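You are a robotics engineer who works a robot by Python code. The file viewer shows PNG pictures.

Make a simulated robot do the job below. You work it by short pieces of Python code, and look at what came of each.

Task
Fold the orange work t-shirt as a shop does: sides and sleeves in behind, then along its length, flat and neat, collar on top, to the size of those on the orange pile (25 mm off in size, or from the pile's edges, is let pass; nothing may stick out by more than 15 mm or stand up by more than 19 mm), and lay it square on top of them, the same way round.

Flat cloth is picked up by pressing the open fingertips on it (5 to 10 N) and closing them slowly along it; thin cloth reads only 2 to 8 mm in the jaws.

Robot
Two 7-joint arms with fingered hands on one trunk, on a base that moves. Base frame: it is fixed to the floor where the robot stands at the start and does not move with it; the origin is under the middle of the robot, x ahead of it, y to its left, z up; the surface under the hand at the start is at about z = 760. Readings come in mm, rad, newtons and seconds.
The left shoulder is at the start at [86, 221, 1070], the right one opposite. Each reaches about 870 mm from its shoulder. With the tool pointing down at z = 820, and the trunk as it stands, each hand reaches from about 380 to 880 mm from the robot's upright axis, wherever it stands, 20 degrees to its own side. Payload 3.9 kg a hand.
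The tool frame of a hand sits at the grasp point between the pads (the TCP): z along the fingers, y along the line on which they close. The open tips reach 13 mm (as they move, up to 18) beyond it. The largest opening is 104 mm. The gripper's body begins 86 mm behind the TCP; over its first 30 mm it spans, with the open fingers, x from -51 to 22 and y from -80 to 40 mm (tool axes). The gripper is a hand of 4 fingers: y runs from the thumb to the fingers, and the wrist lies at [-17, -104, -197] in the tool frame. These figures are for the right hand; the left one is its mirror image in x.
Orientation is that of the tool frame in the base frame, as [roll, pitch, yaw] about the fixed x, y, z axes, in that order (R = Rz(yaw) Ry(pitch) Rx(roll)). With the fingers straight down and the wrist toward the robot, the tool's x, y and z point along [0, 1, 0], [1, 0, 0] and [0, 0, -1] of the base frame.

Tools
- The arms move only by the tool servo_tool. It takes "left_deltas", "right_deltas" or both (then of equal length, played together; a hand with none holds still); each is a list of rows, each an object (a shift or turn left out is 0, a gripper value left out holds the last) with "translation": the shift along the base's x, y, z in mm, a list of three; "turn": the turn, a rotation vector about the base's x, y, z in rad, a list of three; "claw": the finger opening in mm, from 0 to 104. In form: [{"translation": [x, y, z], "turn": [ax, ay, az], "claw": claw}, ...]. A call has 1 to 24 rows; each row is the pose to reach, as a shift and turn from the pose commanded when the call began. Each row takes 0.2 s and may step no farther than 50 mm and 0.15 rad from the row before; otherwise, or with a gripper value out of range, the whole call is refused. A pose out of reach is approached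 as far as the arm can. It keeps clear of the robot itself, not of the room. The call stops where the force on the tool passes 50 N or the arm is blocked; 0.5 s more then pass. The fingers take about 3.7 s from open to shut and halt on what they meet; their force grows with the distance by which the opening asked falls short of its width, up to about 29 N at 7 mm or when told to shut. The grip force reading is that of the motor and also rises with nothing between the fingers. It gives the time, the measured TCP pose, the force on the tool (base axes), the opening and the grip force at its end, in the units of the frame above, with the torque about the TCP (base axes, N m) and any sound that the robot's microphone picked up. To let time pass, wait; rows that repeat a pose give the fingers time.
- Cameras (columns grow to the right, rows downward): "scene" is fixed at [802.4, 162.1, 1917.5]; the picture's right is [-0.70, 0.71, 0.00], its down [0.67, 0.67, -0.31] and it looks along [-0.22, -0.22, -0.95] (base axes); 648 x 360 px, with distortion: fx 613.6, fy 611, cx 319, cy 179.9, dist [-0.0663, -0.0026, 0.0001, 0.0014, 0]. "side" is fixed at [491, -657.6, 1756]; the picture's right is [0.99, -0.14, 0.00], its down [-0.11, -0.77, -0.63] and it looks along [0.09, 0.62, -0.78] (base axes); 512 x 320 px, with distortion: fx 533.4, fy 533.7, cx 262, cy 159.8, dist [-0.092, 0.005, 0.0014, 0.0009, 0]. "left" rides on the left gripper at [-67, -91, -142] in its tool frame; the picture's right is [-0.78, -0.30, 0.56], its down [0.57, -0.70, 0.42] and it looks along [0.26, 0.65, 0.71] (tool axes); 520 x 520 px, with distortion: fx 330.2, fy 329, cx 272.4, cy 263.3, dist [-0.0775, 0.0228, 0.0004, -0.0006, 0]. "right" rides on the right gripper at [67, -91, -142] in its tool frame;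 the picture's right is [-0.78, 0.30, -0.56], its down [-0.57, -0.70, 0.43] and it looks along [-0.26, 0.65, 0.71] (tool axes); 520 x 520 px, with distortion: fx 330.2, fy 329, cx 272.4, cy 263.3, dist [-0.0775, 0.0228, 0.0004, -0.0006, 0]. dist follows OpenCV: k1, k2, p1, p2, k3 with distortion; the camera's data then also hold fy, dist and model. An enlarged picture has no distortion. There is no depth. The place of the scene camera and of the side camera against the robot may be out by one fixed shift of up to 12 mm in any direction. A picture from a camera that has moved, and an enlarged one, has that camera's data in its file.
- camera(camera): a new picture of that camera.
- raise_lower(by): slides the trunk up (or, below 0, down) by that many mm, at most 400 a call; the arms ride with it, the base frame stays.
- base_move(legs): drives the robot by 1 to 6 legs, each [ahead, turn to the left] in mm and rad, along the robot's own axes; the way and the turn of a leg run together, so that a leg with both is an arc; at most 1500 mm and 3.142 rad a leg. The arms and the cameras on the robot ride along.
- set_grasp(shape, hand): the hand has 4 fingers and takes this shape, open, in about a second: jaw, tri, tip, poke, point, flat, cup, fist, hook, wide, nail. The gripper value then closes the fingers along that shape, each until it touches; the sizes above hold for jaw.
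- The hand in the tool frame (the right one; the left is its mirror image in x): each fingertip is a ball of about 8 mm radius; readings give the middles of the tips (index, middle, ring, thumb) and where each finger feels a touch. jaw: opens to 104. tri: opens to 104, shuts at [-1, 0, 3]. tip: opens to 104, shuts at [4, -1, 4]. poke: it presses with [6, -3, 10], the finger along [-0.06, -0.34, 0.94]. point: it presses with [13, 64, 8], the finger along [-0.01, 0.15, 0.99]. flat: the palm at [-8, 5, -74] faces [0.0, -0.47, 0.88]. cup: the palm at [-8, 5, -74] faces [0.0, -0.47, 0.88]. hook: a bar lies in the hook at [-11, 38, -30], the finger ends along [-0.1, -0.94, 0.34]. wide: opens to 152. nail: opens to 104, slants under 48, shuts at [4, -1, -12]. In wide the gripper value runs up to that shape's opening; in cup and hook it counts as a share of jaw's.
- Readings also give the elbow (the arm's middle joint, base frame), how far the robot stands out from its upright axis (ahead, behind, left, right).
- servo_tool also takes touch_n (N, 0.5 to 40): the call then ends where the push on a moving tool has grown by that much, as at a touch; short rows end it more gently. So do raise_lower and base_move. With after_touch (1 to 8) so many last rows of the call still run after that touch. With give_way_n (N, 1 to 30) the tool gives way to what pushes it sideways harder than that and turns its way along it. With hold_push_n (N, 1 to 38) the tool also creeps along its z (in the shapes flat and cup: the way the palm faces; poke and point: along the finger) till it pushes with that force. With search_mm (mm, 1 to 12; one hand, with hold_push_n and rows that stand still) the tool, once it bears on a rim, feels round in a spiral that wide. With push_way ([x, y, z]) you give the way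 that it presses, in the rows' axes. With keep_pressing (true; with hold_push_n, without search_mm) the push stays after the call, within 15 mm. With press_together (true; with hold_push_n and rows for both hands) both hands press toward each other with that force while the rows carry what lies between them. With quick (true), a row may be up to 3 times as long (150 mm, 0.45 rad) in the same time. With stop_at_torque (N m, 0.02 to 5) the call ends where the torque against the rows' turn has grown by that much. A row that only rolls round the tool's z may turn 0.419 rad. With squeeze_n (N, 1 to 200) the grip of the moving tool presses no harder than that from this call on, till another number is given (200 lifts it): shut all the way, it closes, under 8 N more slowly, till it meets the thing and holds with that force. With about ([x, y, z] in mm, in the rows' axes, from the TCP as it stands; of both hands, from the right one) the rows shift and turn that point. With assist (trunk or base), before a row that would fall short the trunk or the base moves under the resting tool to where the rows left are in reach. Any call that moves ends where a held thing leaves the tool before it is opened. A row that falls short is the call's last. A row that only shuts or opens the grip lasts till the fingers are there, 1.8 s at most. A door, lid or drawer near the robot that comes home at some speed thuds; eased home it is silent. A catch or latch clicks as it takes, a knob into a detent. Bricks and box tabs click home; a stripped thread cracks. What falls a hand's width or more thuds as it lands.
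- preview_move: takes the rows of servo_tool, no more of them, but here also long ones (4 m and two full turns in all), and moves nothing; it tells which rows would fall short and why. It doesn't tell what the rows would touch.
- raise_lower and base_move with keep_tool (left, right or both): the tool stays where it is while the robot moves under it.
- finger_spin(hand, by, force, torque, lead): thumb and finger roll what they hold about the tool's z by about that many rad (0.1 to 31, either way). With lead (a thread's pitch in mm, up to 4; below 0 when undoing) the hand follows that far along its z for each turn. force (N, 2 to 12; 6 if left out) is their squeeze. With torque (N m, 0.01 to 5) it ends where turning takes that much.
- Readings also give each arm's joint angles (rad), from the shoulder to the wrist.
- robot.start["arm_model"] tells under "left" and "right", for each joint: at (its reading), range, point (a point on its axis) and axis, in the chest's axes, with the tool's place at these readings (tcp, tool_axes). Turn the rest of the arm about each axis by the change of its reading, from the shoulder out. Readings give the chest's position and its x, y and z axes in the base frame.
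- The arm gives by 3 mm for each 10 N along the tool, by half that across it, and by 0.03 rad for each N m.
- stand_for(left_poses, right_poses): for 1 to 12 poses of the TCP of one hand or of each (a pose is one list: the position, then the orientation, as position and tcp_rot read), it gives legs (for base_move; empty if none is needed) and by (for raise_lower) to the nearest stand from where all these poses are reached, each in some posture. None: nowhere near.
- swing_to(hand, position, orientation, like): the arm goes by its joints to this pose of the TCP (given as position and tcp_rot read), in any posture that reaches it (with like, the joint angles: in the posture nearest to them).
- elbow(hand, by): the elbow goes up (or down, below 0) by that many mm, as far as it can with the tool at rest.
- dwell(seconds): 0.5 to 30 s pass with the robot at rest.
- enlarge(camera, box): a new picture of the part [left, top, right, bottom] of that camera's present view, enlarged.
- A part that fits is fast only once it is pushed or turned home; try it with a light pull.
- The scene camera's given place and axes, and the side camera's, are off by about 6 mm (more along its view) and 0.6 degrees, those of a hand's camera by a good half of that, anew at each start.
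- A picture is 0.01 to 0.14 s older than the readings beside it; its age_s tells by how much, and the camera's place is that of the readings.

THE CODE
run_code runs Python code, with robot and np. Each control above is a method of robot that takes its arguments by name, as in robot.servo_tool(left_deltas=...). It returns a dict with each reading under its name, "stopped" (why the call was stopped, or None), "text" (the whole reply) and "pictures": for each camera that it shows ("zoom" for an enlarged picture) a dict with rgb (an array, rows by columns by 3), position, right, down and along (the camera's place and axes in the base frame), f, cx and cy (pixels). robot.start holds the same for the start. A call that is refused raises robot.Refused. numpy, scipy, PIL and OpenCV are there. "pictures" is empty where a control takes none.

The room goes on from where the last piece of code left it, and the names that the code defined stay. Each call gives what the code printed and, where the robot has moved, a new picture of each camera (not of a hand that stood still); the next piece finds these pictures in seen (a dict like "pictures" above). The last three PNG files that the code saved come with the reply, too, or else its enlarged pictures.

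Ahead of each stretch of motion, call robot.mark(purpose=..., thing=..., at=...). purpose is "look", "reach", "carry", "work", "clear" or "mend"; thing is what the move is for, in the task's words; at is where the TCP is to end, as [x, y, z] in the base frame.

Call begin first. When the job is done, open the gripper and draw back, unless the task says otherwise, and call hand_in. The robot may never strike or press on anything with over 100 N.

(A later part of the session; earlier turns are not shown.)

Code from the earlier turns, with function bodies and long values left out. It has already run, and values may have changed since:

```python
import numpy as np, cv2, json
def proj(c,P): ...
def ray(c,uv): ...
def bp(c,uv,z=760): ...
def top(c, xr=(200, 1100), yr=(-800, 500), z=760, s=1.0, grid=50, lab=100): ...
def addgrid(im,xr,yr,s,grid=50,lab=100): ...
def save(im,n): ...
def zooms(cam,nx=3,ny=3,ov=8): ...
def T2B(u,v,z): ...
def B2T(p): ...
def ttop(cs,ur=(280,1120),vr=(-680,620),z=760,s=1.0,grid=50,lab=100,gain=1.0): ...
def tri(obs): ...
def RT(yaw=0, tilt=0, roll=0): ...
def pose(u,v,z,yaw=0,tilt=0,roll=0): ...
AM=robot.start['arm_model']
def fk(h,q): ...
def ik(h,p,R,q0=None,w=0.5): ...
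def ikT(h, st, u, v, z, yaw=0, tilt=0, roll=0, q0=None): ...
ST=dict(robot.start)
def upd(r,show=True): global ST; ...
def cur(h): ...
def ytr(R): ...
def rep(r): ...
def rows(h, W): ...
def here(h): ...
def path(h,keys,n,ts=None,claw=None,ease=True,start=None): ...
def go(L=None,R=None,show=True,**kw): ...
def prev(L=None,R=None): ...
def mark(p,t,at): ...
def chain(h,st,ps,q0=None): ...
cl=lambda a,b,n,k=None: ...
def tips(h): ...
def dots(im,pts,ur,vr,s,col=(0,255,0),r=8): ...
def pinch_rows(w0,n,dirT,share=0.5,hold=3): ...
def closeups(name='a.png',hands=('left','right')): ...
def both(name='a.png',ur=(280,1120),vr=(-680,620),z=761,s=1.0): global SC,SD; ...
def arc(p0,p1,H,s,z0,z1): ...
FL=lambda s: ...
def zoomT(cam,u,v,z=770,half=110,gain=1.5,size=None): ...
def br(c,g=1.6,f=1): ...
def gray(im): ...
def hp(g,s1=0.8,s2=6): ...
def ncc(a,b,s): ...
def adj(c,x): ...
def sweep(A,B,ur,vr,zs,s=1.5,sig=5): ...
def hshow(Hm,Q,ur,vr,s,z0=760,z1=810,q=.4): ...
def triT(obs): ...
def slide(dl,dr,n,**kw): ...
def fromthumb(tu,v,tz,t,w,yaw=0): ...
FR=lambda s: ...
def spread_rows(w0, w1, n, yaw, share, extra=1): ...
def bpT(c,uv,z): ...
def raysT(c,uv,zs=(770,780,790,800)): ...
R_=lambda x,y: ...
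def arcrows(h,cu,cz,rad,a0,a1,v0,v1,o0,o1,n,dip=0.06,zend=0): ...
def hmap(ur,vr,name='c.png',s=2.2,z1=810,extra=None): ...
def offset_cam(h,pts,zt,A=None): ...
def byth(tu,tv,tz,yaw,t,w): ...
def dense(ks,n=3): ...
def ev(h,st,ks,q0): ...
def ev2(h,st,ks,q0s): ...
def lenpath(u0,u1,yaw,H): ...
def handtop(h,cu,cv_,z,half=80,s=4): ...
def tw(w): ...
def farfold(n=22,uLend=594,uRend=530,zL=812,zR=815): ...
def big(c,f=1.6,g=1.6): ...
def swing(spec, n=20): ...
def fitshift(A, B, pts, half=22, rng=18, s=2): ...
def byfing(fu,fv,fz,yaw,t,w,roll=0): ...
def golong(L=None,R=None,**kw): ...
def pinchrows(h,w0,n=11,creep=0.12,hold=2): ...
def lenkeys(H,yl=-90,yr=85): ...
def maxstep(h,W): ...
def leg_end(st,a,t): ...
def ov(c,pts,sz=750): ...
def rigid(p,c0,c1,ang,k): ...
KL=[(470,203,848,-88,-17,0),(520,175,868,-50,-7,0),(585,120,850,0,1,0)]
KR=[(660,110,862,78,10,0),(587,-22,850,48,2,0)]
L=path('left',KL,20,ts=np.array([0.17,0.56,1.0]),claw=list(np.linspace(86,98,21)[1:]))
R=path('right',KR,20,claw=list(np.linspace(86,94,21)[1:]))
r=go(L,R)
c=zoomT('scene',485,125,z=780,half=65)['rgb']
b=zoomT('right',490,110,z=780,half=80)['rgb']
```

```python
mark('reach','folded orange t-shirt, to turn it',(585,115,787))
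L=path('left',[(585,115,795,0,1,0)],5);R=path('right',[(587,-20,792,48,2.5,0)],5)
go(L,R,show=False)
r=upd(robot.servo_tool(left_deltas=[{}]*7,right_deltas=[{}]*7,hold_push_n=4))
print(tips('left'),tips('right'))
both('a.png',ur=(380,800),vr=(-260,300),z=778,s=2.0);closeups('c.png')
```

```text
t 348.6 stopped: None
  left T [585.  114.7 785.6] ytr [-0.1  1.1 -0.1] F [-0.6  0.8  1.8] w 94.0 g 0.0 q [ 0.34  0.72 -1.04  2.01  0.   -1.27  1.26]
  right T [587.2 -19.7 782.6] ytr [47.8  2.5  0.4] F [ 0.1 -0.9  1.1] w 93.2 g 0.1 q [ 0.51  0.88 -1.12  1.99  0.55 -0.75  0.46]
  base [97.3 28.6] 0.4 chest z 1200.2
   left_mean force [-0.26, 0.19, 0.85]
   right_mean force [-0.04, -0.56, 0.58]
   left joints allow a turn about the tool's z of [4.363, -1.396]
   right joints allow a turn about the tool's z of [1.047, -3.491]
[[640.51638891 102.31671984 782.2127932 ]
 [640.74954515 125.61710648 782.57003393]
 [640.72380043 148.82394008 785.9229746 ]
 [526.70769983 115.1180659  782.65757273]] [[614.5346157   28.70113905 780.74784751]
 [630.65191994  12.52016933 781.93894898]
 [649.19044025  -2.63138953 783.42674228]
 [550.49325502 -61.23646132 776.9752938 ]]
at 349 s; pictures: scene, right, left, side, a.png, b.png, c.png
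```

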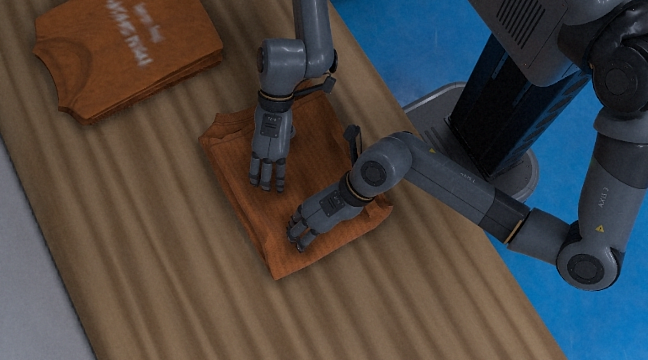

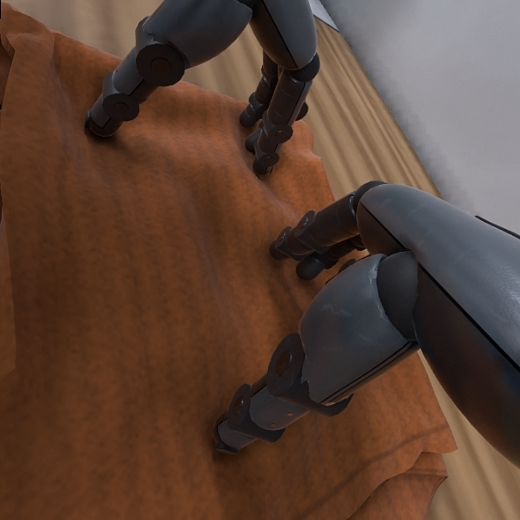

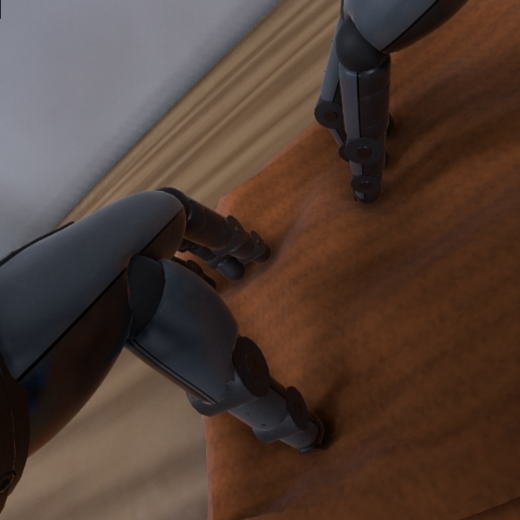

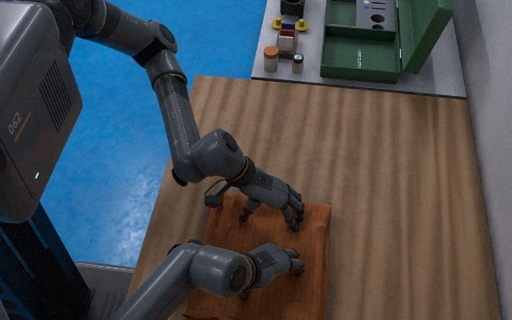

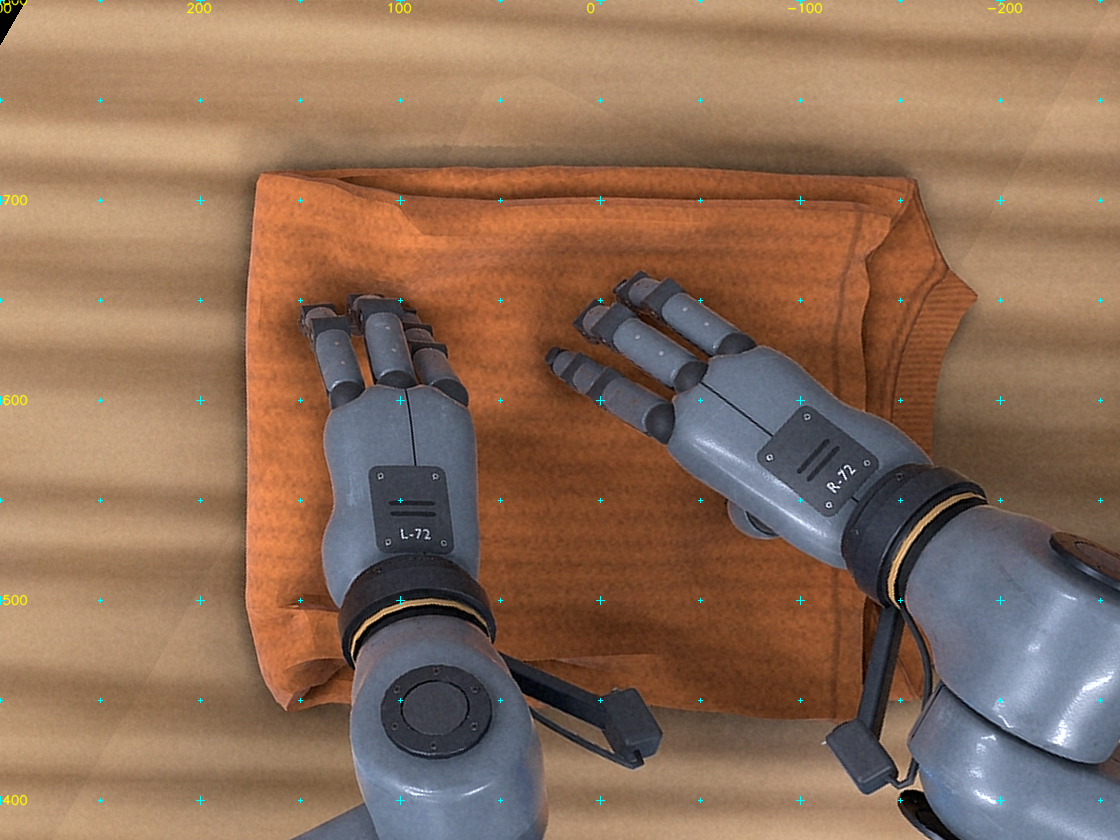

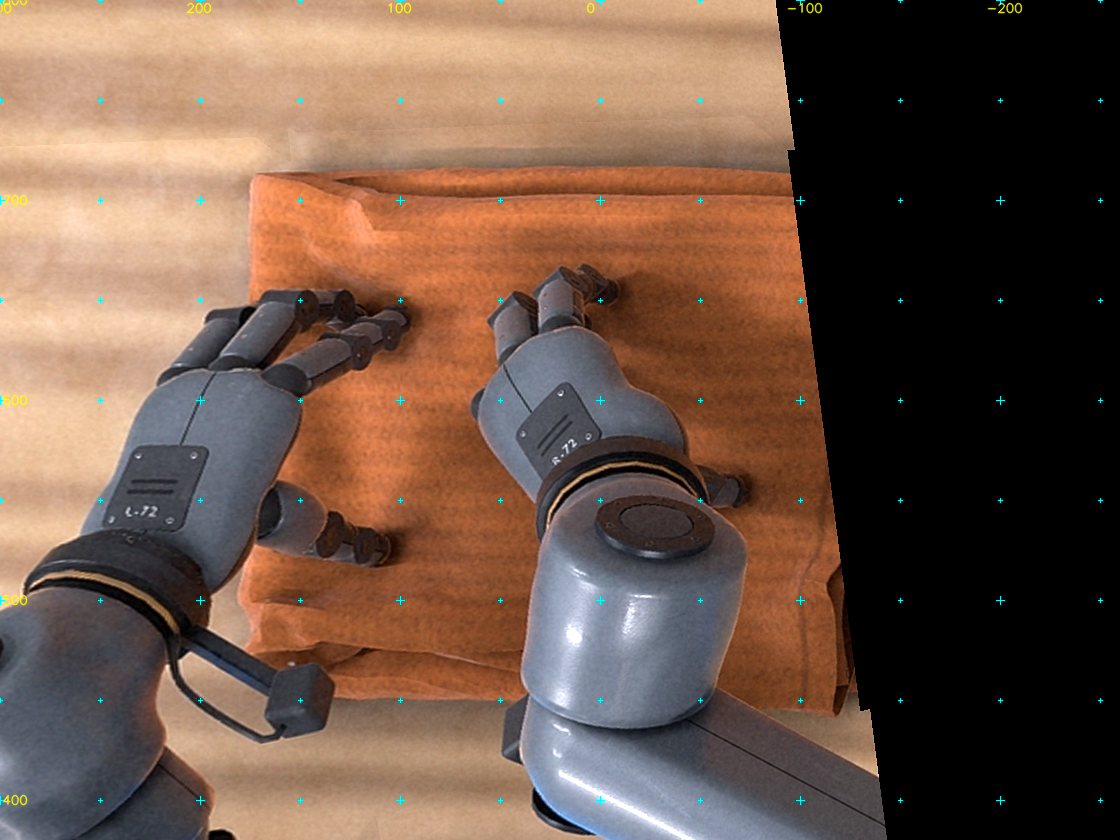

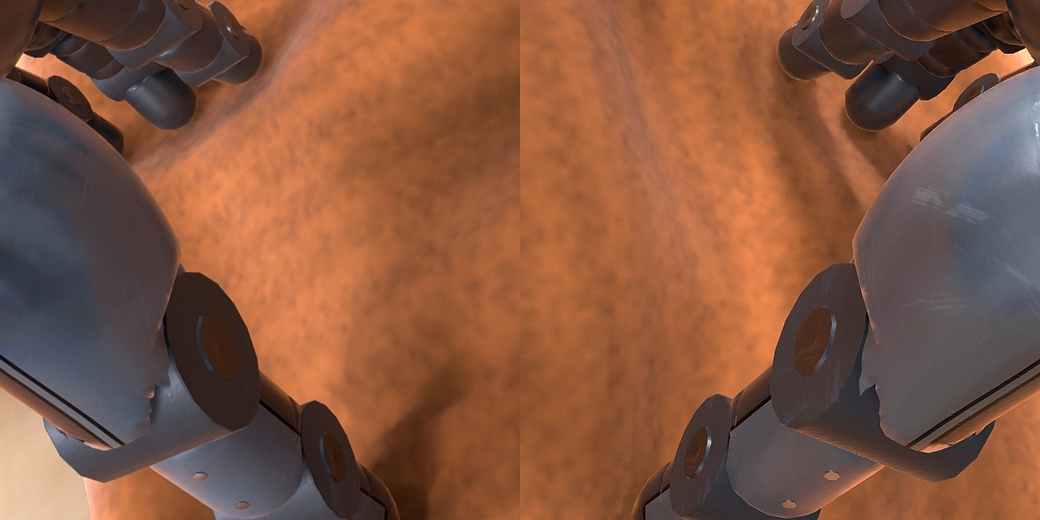

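```python
mark('carry','folded orange t-shirt, turned collar to the edge',(675,-63,785))
pl0,pr0=tuple(here('left')),tuple(here('right'));C0,C1=(582,0),(555,-55)
def rotrows(k0,k1,n,still=0):
    s=np.arange(1,n+1)/n;s=0.55*s+0.45*s*s*(3-2*s);ks=[k0]*still+list(k0+(k1-k0)*s)
    zl,zr=here('left')[2],here('right')[2]
    L=[list(rigid(pl0,C0,C1,-90,k))+[None] for k in ks];R=[list(rigid(pr0,C0,C1,-90,k))+[None] for k in ks]
    for a in L:a[2]=zl
    for a in R:a[2]=zr
    return L,R
L,R=rotrows(0,0.33,11,still=5)
r=prev(*rotrows(0,1,20))
if 'every row is in reach' in r['text']:
    r=go(L,R,hold_push_n=4,push_way=[0,0,-1])
    both('a.png',ur=(330,850),vr=(-300,300),z=778,s=1.8)
```

```text
every row is in reach
left fingertips at the last pose, as now bent (base frame): [[604.0, -283.0, 782.0], [626.0, -290.0, 782.0], [649.0, -296.0, 785.0], [646.0, -177.0, 782.0]]
right fingertips at the last pose, as now bent (base frame): [[539.0, -238.0, 781.0], [520.0, -251.0, 780.0], [500.0, -263.0, 783.0], [470.0, -153.0, 776.0]]
t 352.4 stopped: None
  left T [632.   79.8 783.9] ytr [-29.9   1.1   0.1] F [-1.5  1.3  3.1] w 91.4 g 0.0 q [ 0.55  0.76 -1.1   1.87  0.37 -0.9   0.78]
  right T [568.1 -37.5 779. ] ytr [18.3  2.9 -0.1] F [ 0.7 -0.6  4.5] w 87.1 g 0.1 q [ 0.24  0.73 -1.    2.05  0.03 -1.06  0.95]
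  base [97.3 28.6] 0.4 chest z 1200.1
   left joints allow a turn about the tool's z of [3.491, -0.873]
   right joints allow a turn about the tool's z of [1.222, -4.014]
at 353 s; pictures: scene, right, left, side, a.png, b.png
```

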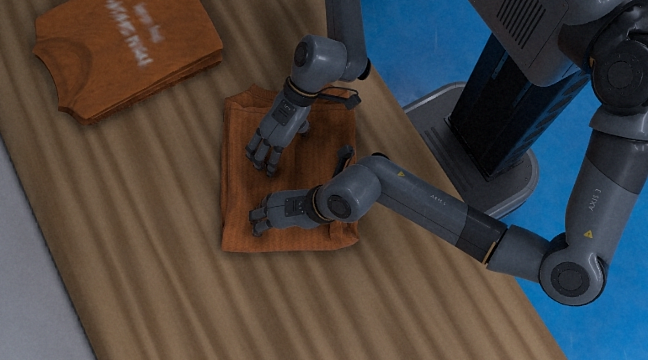

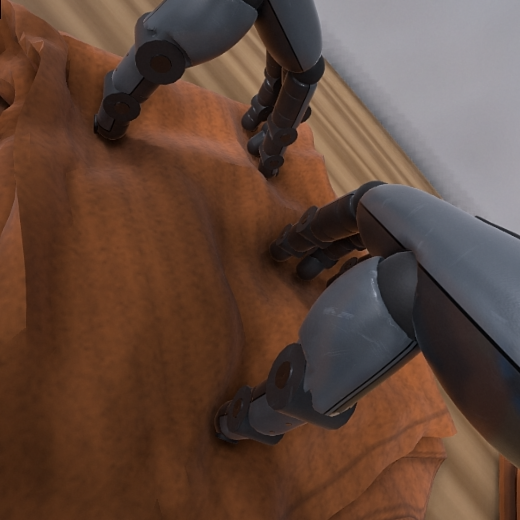

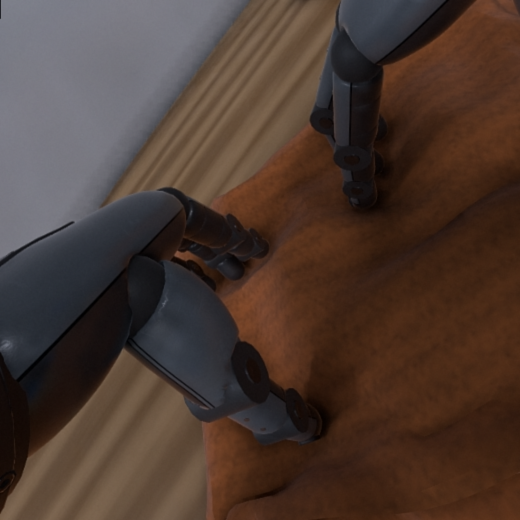

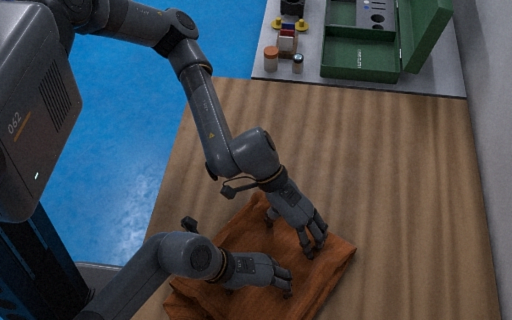

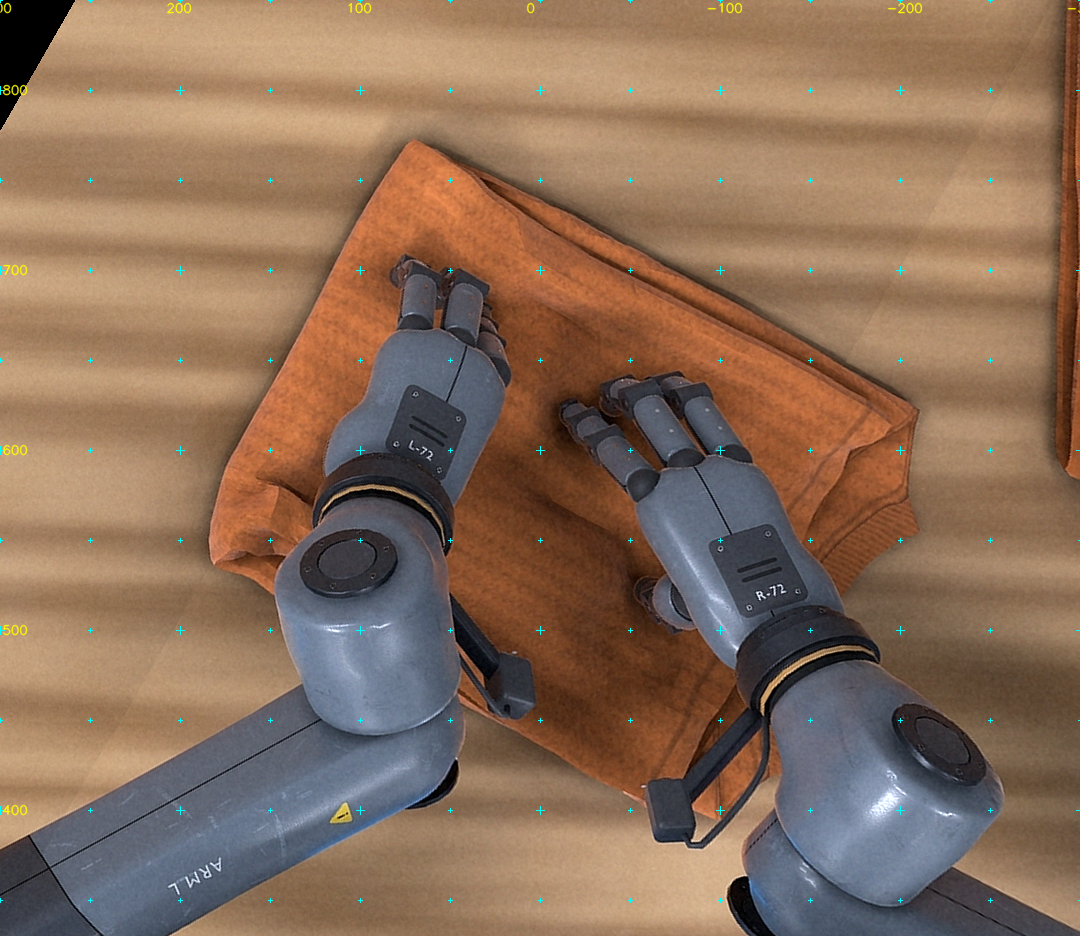

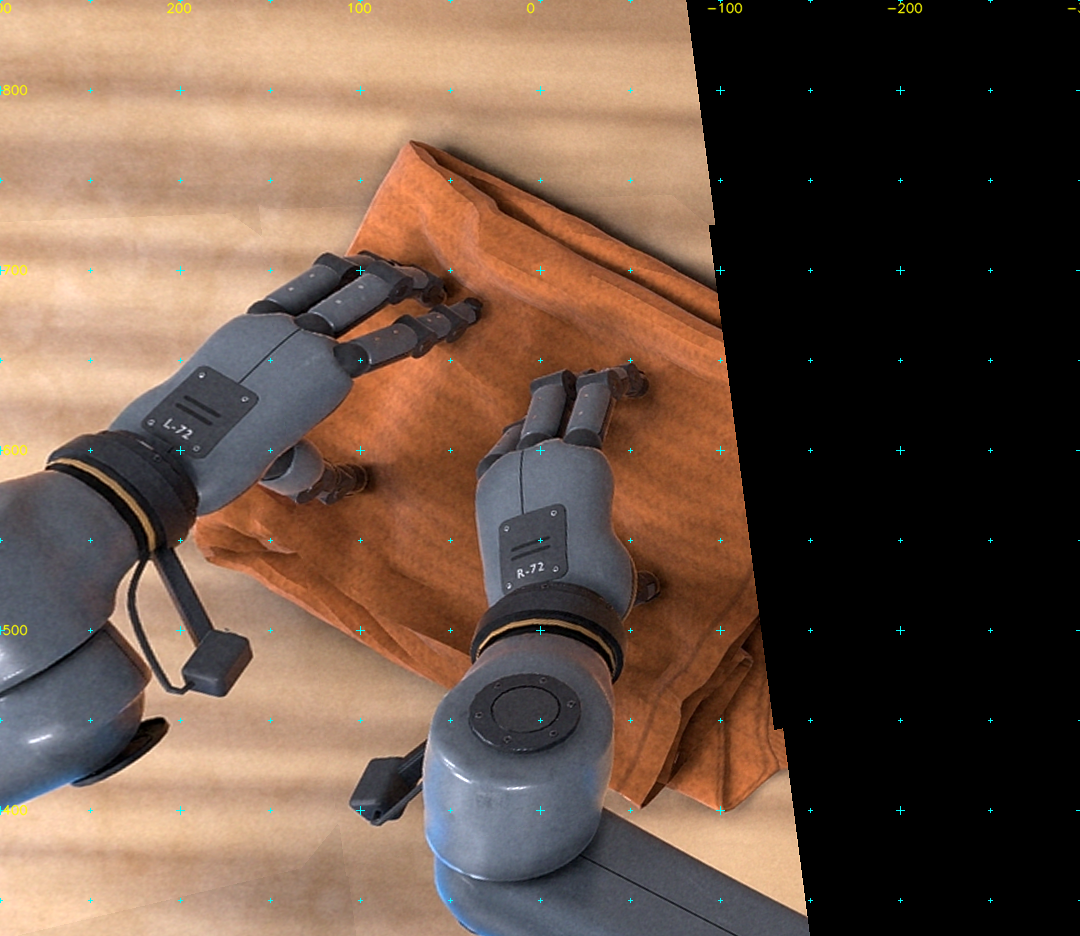

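```python
L,R=rotrows(0.33,1.02,21)
r=go(L,R,hold_push_n=3.5,push_way=[0,0,-1])
both('a.png',ur=(280,800),vr=(-300,300),z=775,s=1.8)
```

```text
t 360.8 stopped: None
  left T [669.2 -62.  784.4] ytr [-91.9   1.1  -0.2] F [0.3 1.2 2.8] w 90.0 g 0.0 q [ 1.06  0.35 -1.2   1.17  1.61 -0.89 -0.83]
  right T [534.4 -60.5 779.7] ytr [-43.8   2.6   0.8] F [ 0.  -0.5  3.8] w 89.3 g 0.1 q [ 0.07  0.26 -0.92  1.87 -0.48 -1.77  1.63]
  base [97.3 28.6] 0.4 chest z 1200.1
   left joints allow a turn about the tool's z of [0.349, -0.698]
   right joints allow a turn about the tool's z of [0.524, -3.665]
at 361 s; pictures: scene, right, left, side, a.png, b.png
```

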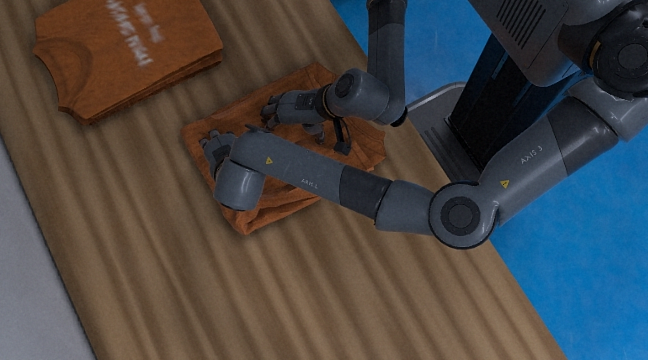

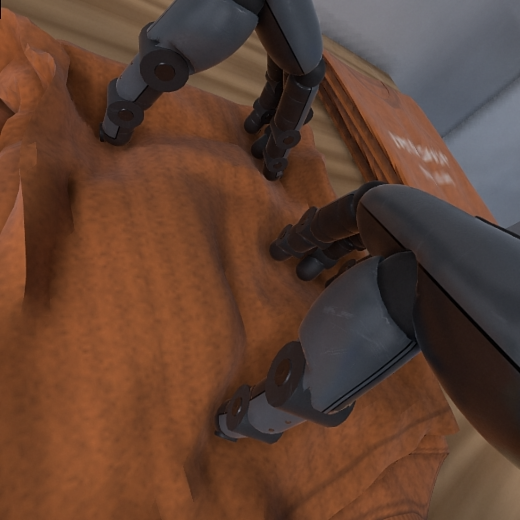

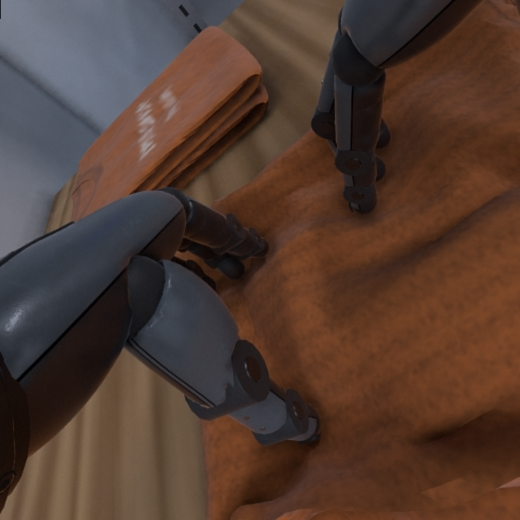

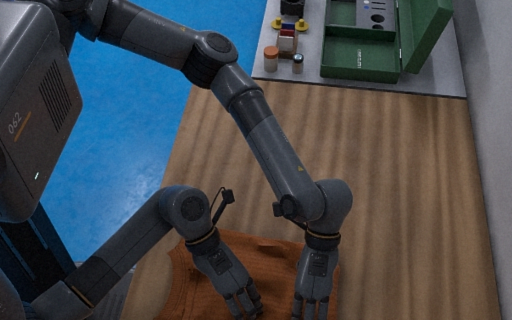

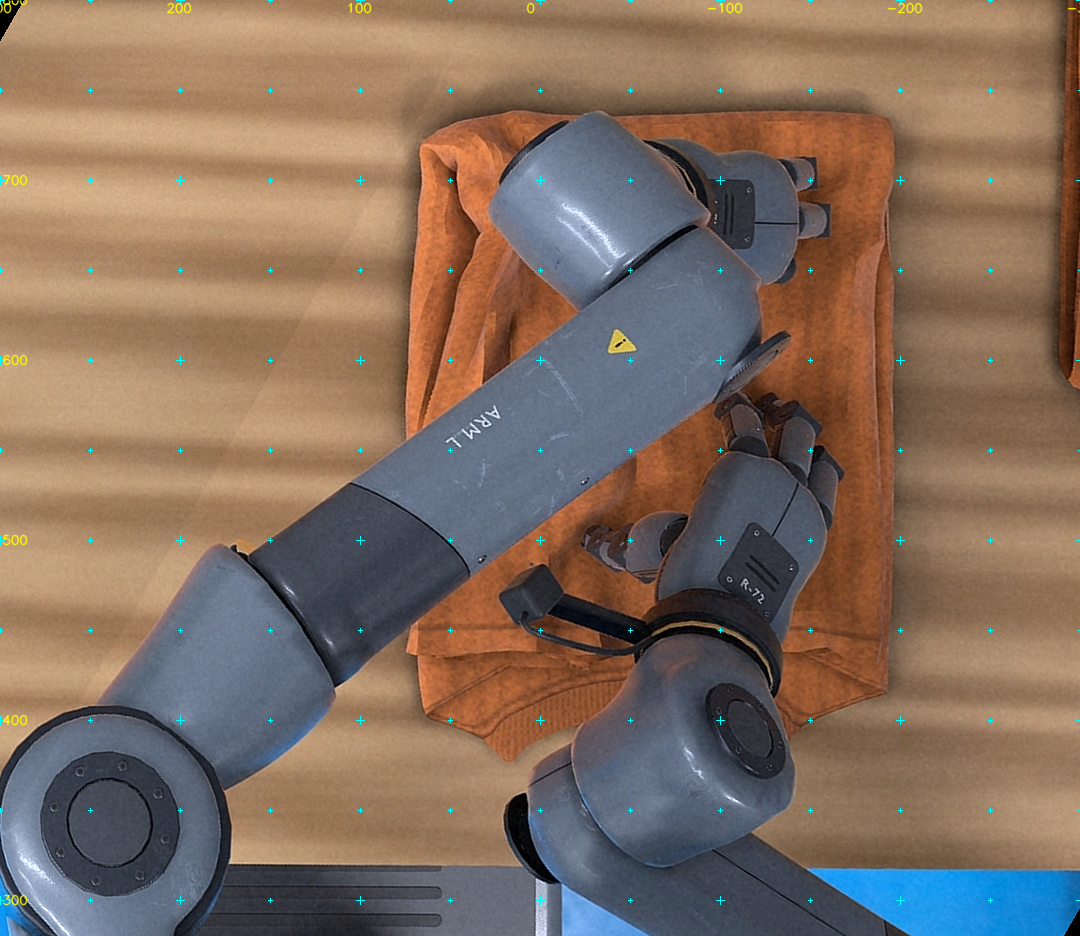

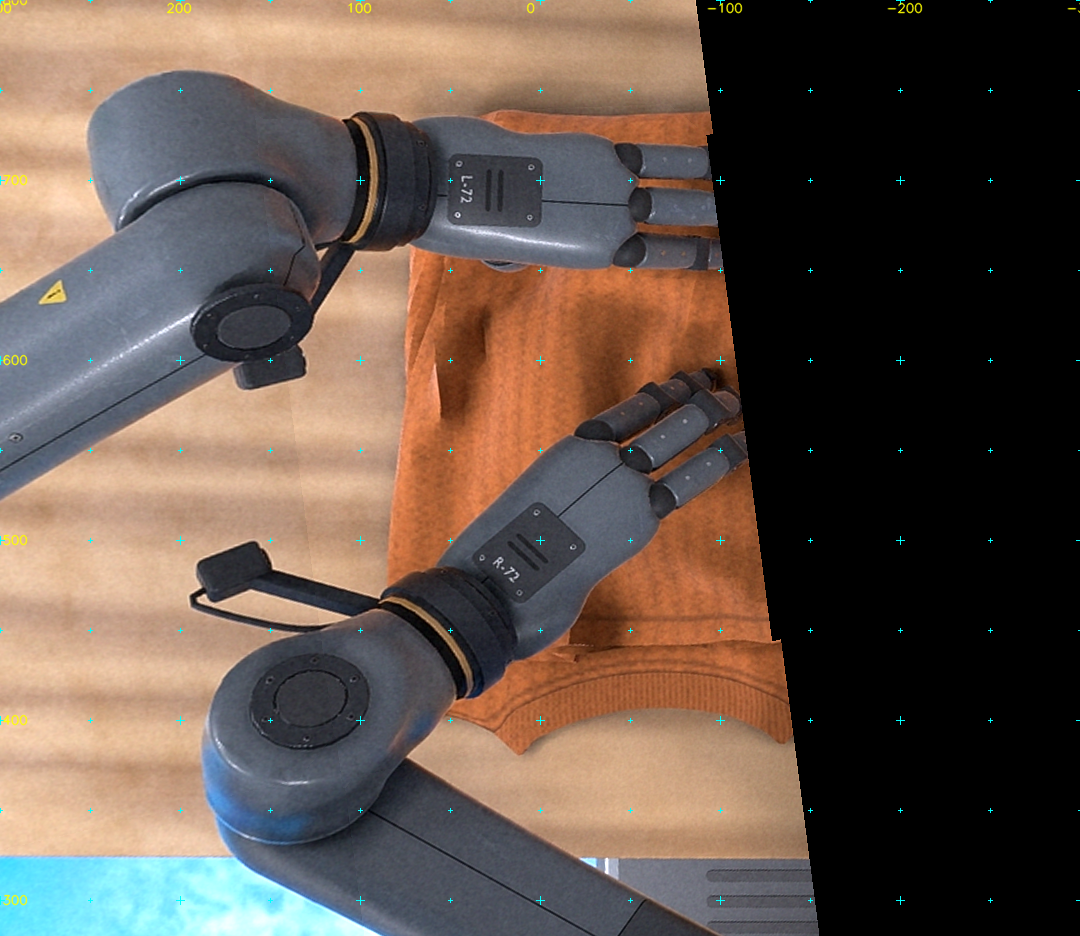

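```python
print({h:np.round(AM[h]['range'],2).tolist() for h in AM});print(ST['trunk travel left (down, up)'],ST['stands out'])
seedL=[np.array(ST['left_joint angles']),np.array([0.3,0.5,-0.9,2.0,0,-1.4,1.3]),np.array([0,0.3,0,1.4,0,0.5,0])]
def grip_keys(v,yaw,t):
    return [(430,v,880,yaw,0,0),(300,v,880,yaw,35,0),(200,v,790,yaw,t-12,0),(215,v,735,yaw,t,0),(300,v,735,yaw,t,0),(303,v,765,yaw,t,0),(330,v,900,yaw,t-25,0),(400,v,1120,yaw,15,0)]
for bu in(-64,-150,-250):
  for cz in(1200,1080,980):
    for t in(75,90):
      out=[]
      for h,v in(('left',45),('right',-153)):
        q0=np.array([0.3,0.5,-0.9,2.0,0,-1.4,1.3])
        o=chain(h,(bu,29,0,cz),dense(grip_keys(v,0,t),3),q0)
        out.append((round(max(x[0] for x in o),1),[round(float(x[1]),2) for x in o[::3]],np.round(o[15][2],1).tolist()))
      print(bu,cz,t,out)
```

```text
{'left': [[-1.15, 2.97], [-0.4, 2.57], [-2.57, 2.57], [0.03, 2.51], [-2.86, 2.86], [-2.01, 2.01], [-3.0, 3.0]], 'right': [[-1.15, 2.97], [-0.4, 2.57], [-2.57, 2.57], [0.03, 2.51], [-2.86, 2.86], [-2.01, 2.01], [-3.0, 3.0]]}
[-653.0, 287.0] [640.0, 240.0, 320.0, 340.0]
-64 1200 75 [(np.float64(0.0), [0.39, 0.32, 0.19, 0.08, 0.2, 0.22, 0.44, 0.05], [0.2, 0.4, -1.6, 1.2, -1.6, -1.8, 2.3]), (np.float64(62.6), [0.24, 0.13, 0.49, 0.29, 0.28, 0.34, 0.27, 0.05], [-0.2, 0.7, -0.9, 1.4, -2.1, -1.4, 2.7])]
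-64 1200 90 [(np.float64(0.0), [0.39, 0.32, 0.05, 0.05, 0.15, 0.23, 0.64, 0.05], [0.0, 0.2, -1.2, 0.9, -2.2, -1.8, 2.5]), (np.float64(68.9), [0.24, 0.13, 0.38, 0.11, 0.14, 0.22, 0.45, 0.05], [-0.1, 0.5, -0.9, 1.1, -2.2, -1.7, 2.8])]
-64 1080 75 [(np.float64(66.4), [0.09, 0.05, 0.15, 0.08, 0.2, 0.21, 0.14, 0.05], [0.4, 0.6, -1.7, 1.7, -1.6, -1.8, 2.0]), (np.float64(102.6), [0.1, 0.05, 0.19, 0.35, 0.36, 0.41, 0.05, 0.05], [-0.6, 0.7, -0.6, 1.9, -2.3, -1.1, 2.6])]
-64 1080 90 [(np.float64(66.4), [0.09, 0.05, 0.06, 0.05, 0.15, 0.19, 0.29, 0.05], [0.3, 0.5, -1.6, 1.5, -1.8, -1.8, 2.1]), (np.float64(83.8), [0.1, 0.05, 0.13, 0.41, 0.58, 0.54, 0.05, 0.05], [-0.6, 0.5, -0.7, 1.9, 0.5, 1.2, -0.6])]
-64 980 75 [(np.float64(181.6), [0.05, 0.05, 0.05, 0.05, 0.05, 0.05, 0.05, 0.05], [2.4, -0.1, -2.2, 2.5, 0.9, -2.0, 3.0]), (np.float64(137.6), [0.05, 0.05, 0.05, 0.31, 0.36, 0.26, 0.05, 0.05], [-0.6, 1.0, -0.6, 2.2, -2.0, -1.1, 2.3])]
-64 980 90 [(np.float64(220.7), [0.05, 0.05, 0.05, 0.05, 0.05, 0.05, 0.05, 0.05], [2.6, -0.4, -2.1, 2.3, 1.2, -2.0, 3.0]), (np.float64(137.6), [0.05, 0.05, 0.15, 0.49, 0.48, 0.45, 0.05, 0.05], [-0.5, 0.9, -0.6, 2.1, -2.2, -1.3, 2.5])]
-150 1200 75 [(np.float64(0.0), [0.52, 0.43, 0.36, 0.23, 0.35, 0.37, 0.57, 0.1], [0.3, 0.3, -1.5, 1.1, -1.6, -1.6, 2.4]), (np.float64(0.0), [0.53, 0.26, 0.51, 0.28, 0.25, 0.31, 0.41, 0.18], [-0.1, 0.6, -0.9, 1.3, -2.1, -1.3, 2.7])]
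-150 1200 90 [(np.float64(0.0), [0.52, 0.43, 0.19, 0.05, 0.14, 0.19, 0.63, 0.09], [0.3, 0.1, -1.4, 0.7, -1.8, -1.8, 2.6]), (np.float64(0.0), [0.53, 0.26, 0.39, 0.15, 0.08, 0.17, 0.59, 0.18], [0.0, 0.5, -0.9, 0.9, -2.2, -1.6, 2.8])]
-150 1080 75 [(np.float64(0.0), [0.26, 0.16, 0.26, 0.19, 0.31, 0.33, 0.26, 0.05], [0.5, 0.6, -1.6, 1.6, -1.4, -1.7, 2.1]), (np.float64(39.6), [0.39, 0.05, 0.35, 0.43, 0.42, 0.48, 0.08, 0.05], [-0.3, 0.7, -0.6, 1.8, -2.1, -1.0, 2.5])]
-150 1080 90 [(np.float64(0.0), [0.26, 0.16, 0.16, 0.05, 0.16, 0.19, 0.4, 0.05], [0.5, 0.5, -1.6, 1.4, -1.6, -1.8, 2.2]), (np.float64(39.6), [0.39, 0.05, 0.1, 0.2, 0.18, 0.17, 0.16, 0.05], [-0.5, -0.2, -0.2, 1.6, -0.3, 1.1, 0.0])]
-150 980 75 [(np.float64(0.0), [0.07, 0.05, 0.25, 0.22, 0.34, 0.36, 0.11, 0.05], [0.6, 0.7, -1.5, 1.9, -1.4, -1.7, 1.9]), (np.float64(80.5), [0.16, 0.05, 0.05, 0.13, 0.29, 0.21, 0.05, 0.05], [-0.8, -0.0, -0.4, 2.3, 0.1, 0.4, -0.4])]
-150 980 90 [(np.float64(0.0), [0.07, 0.05, 0.15, 0.08, 0.18, 0.21, 0.2, 0.05], [0.7, 0.6, -1.6, 1.7, -1.5, -1.8, 2.0]), (np.float64(73.8), [0.16, 0.05, 0.05, 0.29, 0.5, 0.41, 0.05, 0.05], [-0.6, 0.1, -0.4, 2.1, 0.2, 0.7, -0.3])]
-250 1200 75 [(np.float64(0.0), [0.69, 0.65, 0.58, 0.41, 0.35, 0.47, 0.8, 0.35], [0.4, 0.2, -1.4, 0.8, -1.6, -1.5, 2.5]), (np.float64(0.0), [0.81, 0.48, 0.51, 0.24, 0.16, 0.23, 0.65, 0.5], [0.1, 0.5, -0.9, 1.1, -2.0, -1.2, 2.8])]
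-250 1200 90 [(np.float64(25.8), [0.69, 0.65, 0.38, 0.13, 0.05, 0.05, 0.31, 0.12], [0.5, -0.2, -0.2, 0.1, -2.8, -1.7, 2.9]), (np.float64(18.3), [0.81, 0.48, 0.35, 0.07, 0.05, 0.06, 0.63, 0.45], [0.5, 0.4, -1.5, 0.6, -1.6, -1.7, 2.9])]
-250 1080 75 [(np.float64(0.0), [0.48, 0.39, 0.51, 0.42, 0.54, 0.56, 0.51, 0.22], [0.5, 0.5, -1.4, 1.4, -1.4, -1.4, 2.2]), (np.float64(0.0), [0.55, 0.19, 0.48, 0.48, 0.43, 0.49, 0.34, 0.38], [0.0, 0.7, -0.7, 1.6, -1.9, -1.0, 2.5])]
-250 1080 90 [(np.float64(0.0), [0.48, 0.39, 0.39, 0.24, 0.35, 0.38, 0.64, 0.23], [0.6, 0.4, -1.4, 1.1, -1.6, -1.6, 2.4]), (np.float64(0.0), [0.55, 0.19, 0.56, 0.34, 0.26, 0.32, 0.5, 0.4], [0.1, 0.6, -0.8, 1.3, -2.1, -1.3, 2.7])]
-250 980 75 [(np.float64(0.0), [0.29, 0.29, 0.36, 0.45, 0.57, 0.59, 0.36, 0.16], [0.6, 0.6, -1.3, 1.7, -1.3, -1.4, 2.0]), (np.float64(9.3), [0.36, 0.06, 0.13, 0.1, 0.07, 0.08, 0.18, 0.05], [-0.4, -0.3, -0.2, 2.0, -0.5, 0.3, 0.2])]
-250 980 90 [(np.float64(0.0), [0.29, 0.29, 0.43, 0.32, 0.42, 0.45, 0.45, 0.16], [0.6, 0.6, -1.4, 1.5, -1.5, -1.6, 2.1]), (np.float64(0.0), [0.36, 0.06, 0.35, 0.5, 0.45, 0.5, 0.29, 0.28], [0.1, 0.8, -0.7, 1.7, -2.0, -1.1, 2.5])]
at 361 s; pictures: none, as the robot has not moved
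```

```python
sc=robot.camera(camera='scene')['pictures']['scene'];sd=robot.camera(camera='side')['pictures']['side']
ur,vr=(-900,500),(-1000,1200)
save(np.vstack([ttop([sc],ur,vr,0,0.45,grid=100,lab=200,gain=1.4),ttop([sd],ur,vr,0,0.45,grid=100,lab=200,gain=1.4)]),'a.png')
ims=[np.clip(robot.start['pictures'][k]['rgb']*1.3,0,255).astype(np.uint8) for k in('left','right')]
save(np.hstack(ims),'b.png')
```

```text
at 361 s; pictures: a.png, b.png
```

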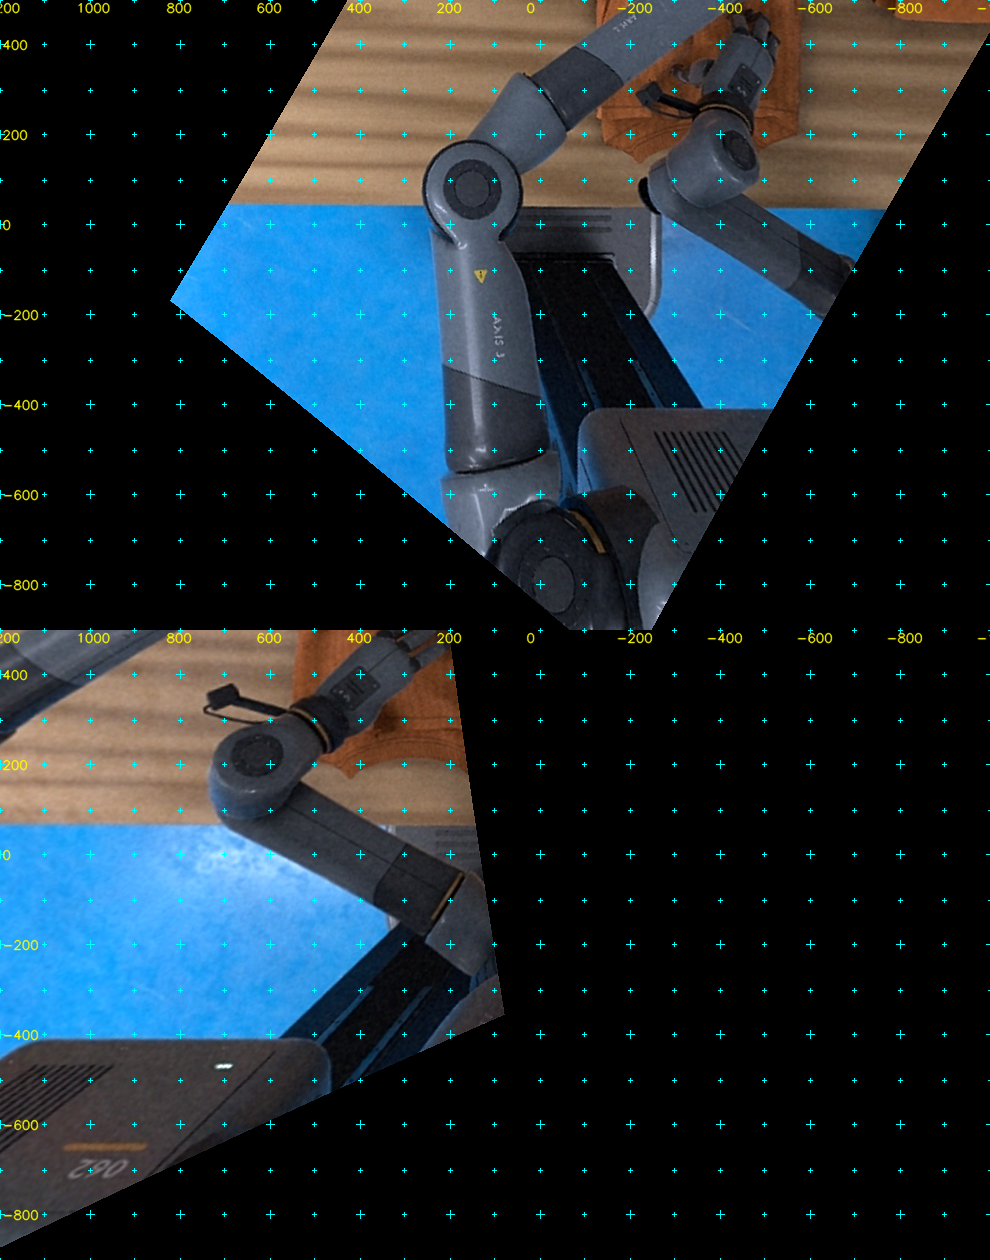

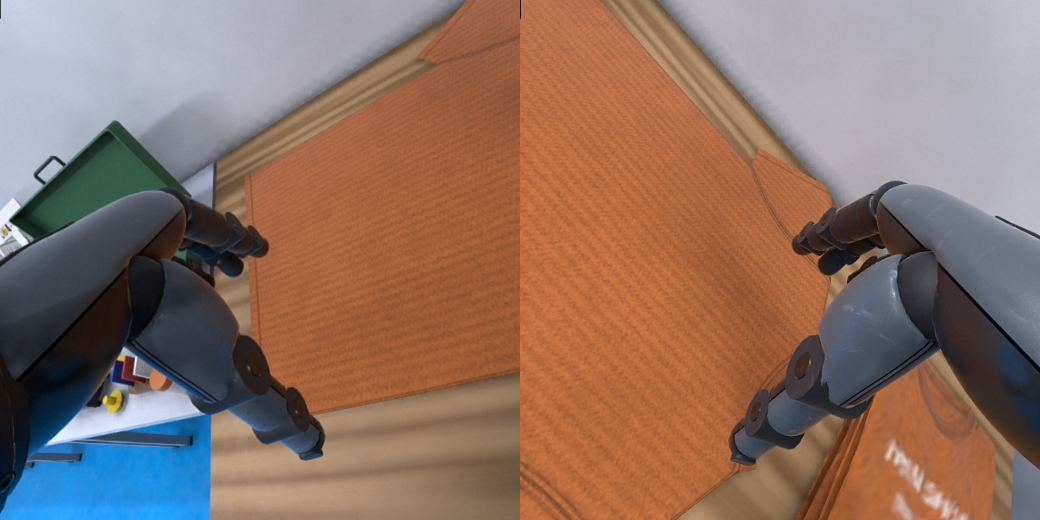

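```python
mark('carry','folded orange t-shirt, collar end over the edge',(376,-61,780))
r=upd(robot.base_move(legs=[[-158,0]]))
both('a.png',ur=(150,700),vr=(-300,300),z=768,s=1.8)
print(tips('right'))
```

```text
t 367.1 stopped: None
  left T [511.7 -64.6 784.2] ytr [-92.    1.1  -0.3] F [0.2 0.1 2.7] w 88.2 g 0.1 q [ 1.06  0.35 -1.2   1.17  1.61 -0.89 -0.82]
  right T [377.  -62.2 779.6] ytr [-44.1   2.6   0.8] F [ 0.6 -0.7  3.6] w 87.8 g 0.0 q [ 0.07  0.26 -0.92  1.87 -0.48 -1.77  1.63]
  base [-61.3  25.8] -0.1 chest z 1200.2
[[ 424.0032781   -91.56096111  779.03149977]
 [ 408.59676825 -108.65142435  778.54619561]
 [ 392.11473641 -124.34507463  781.1885369 ]
 [ 340.60631041  -27.49250521  773.99674663]]
at 368 s; pictures: scene, right, left, side, a.png, b.png
```

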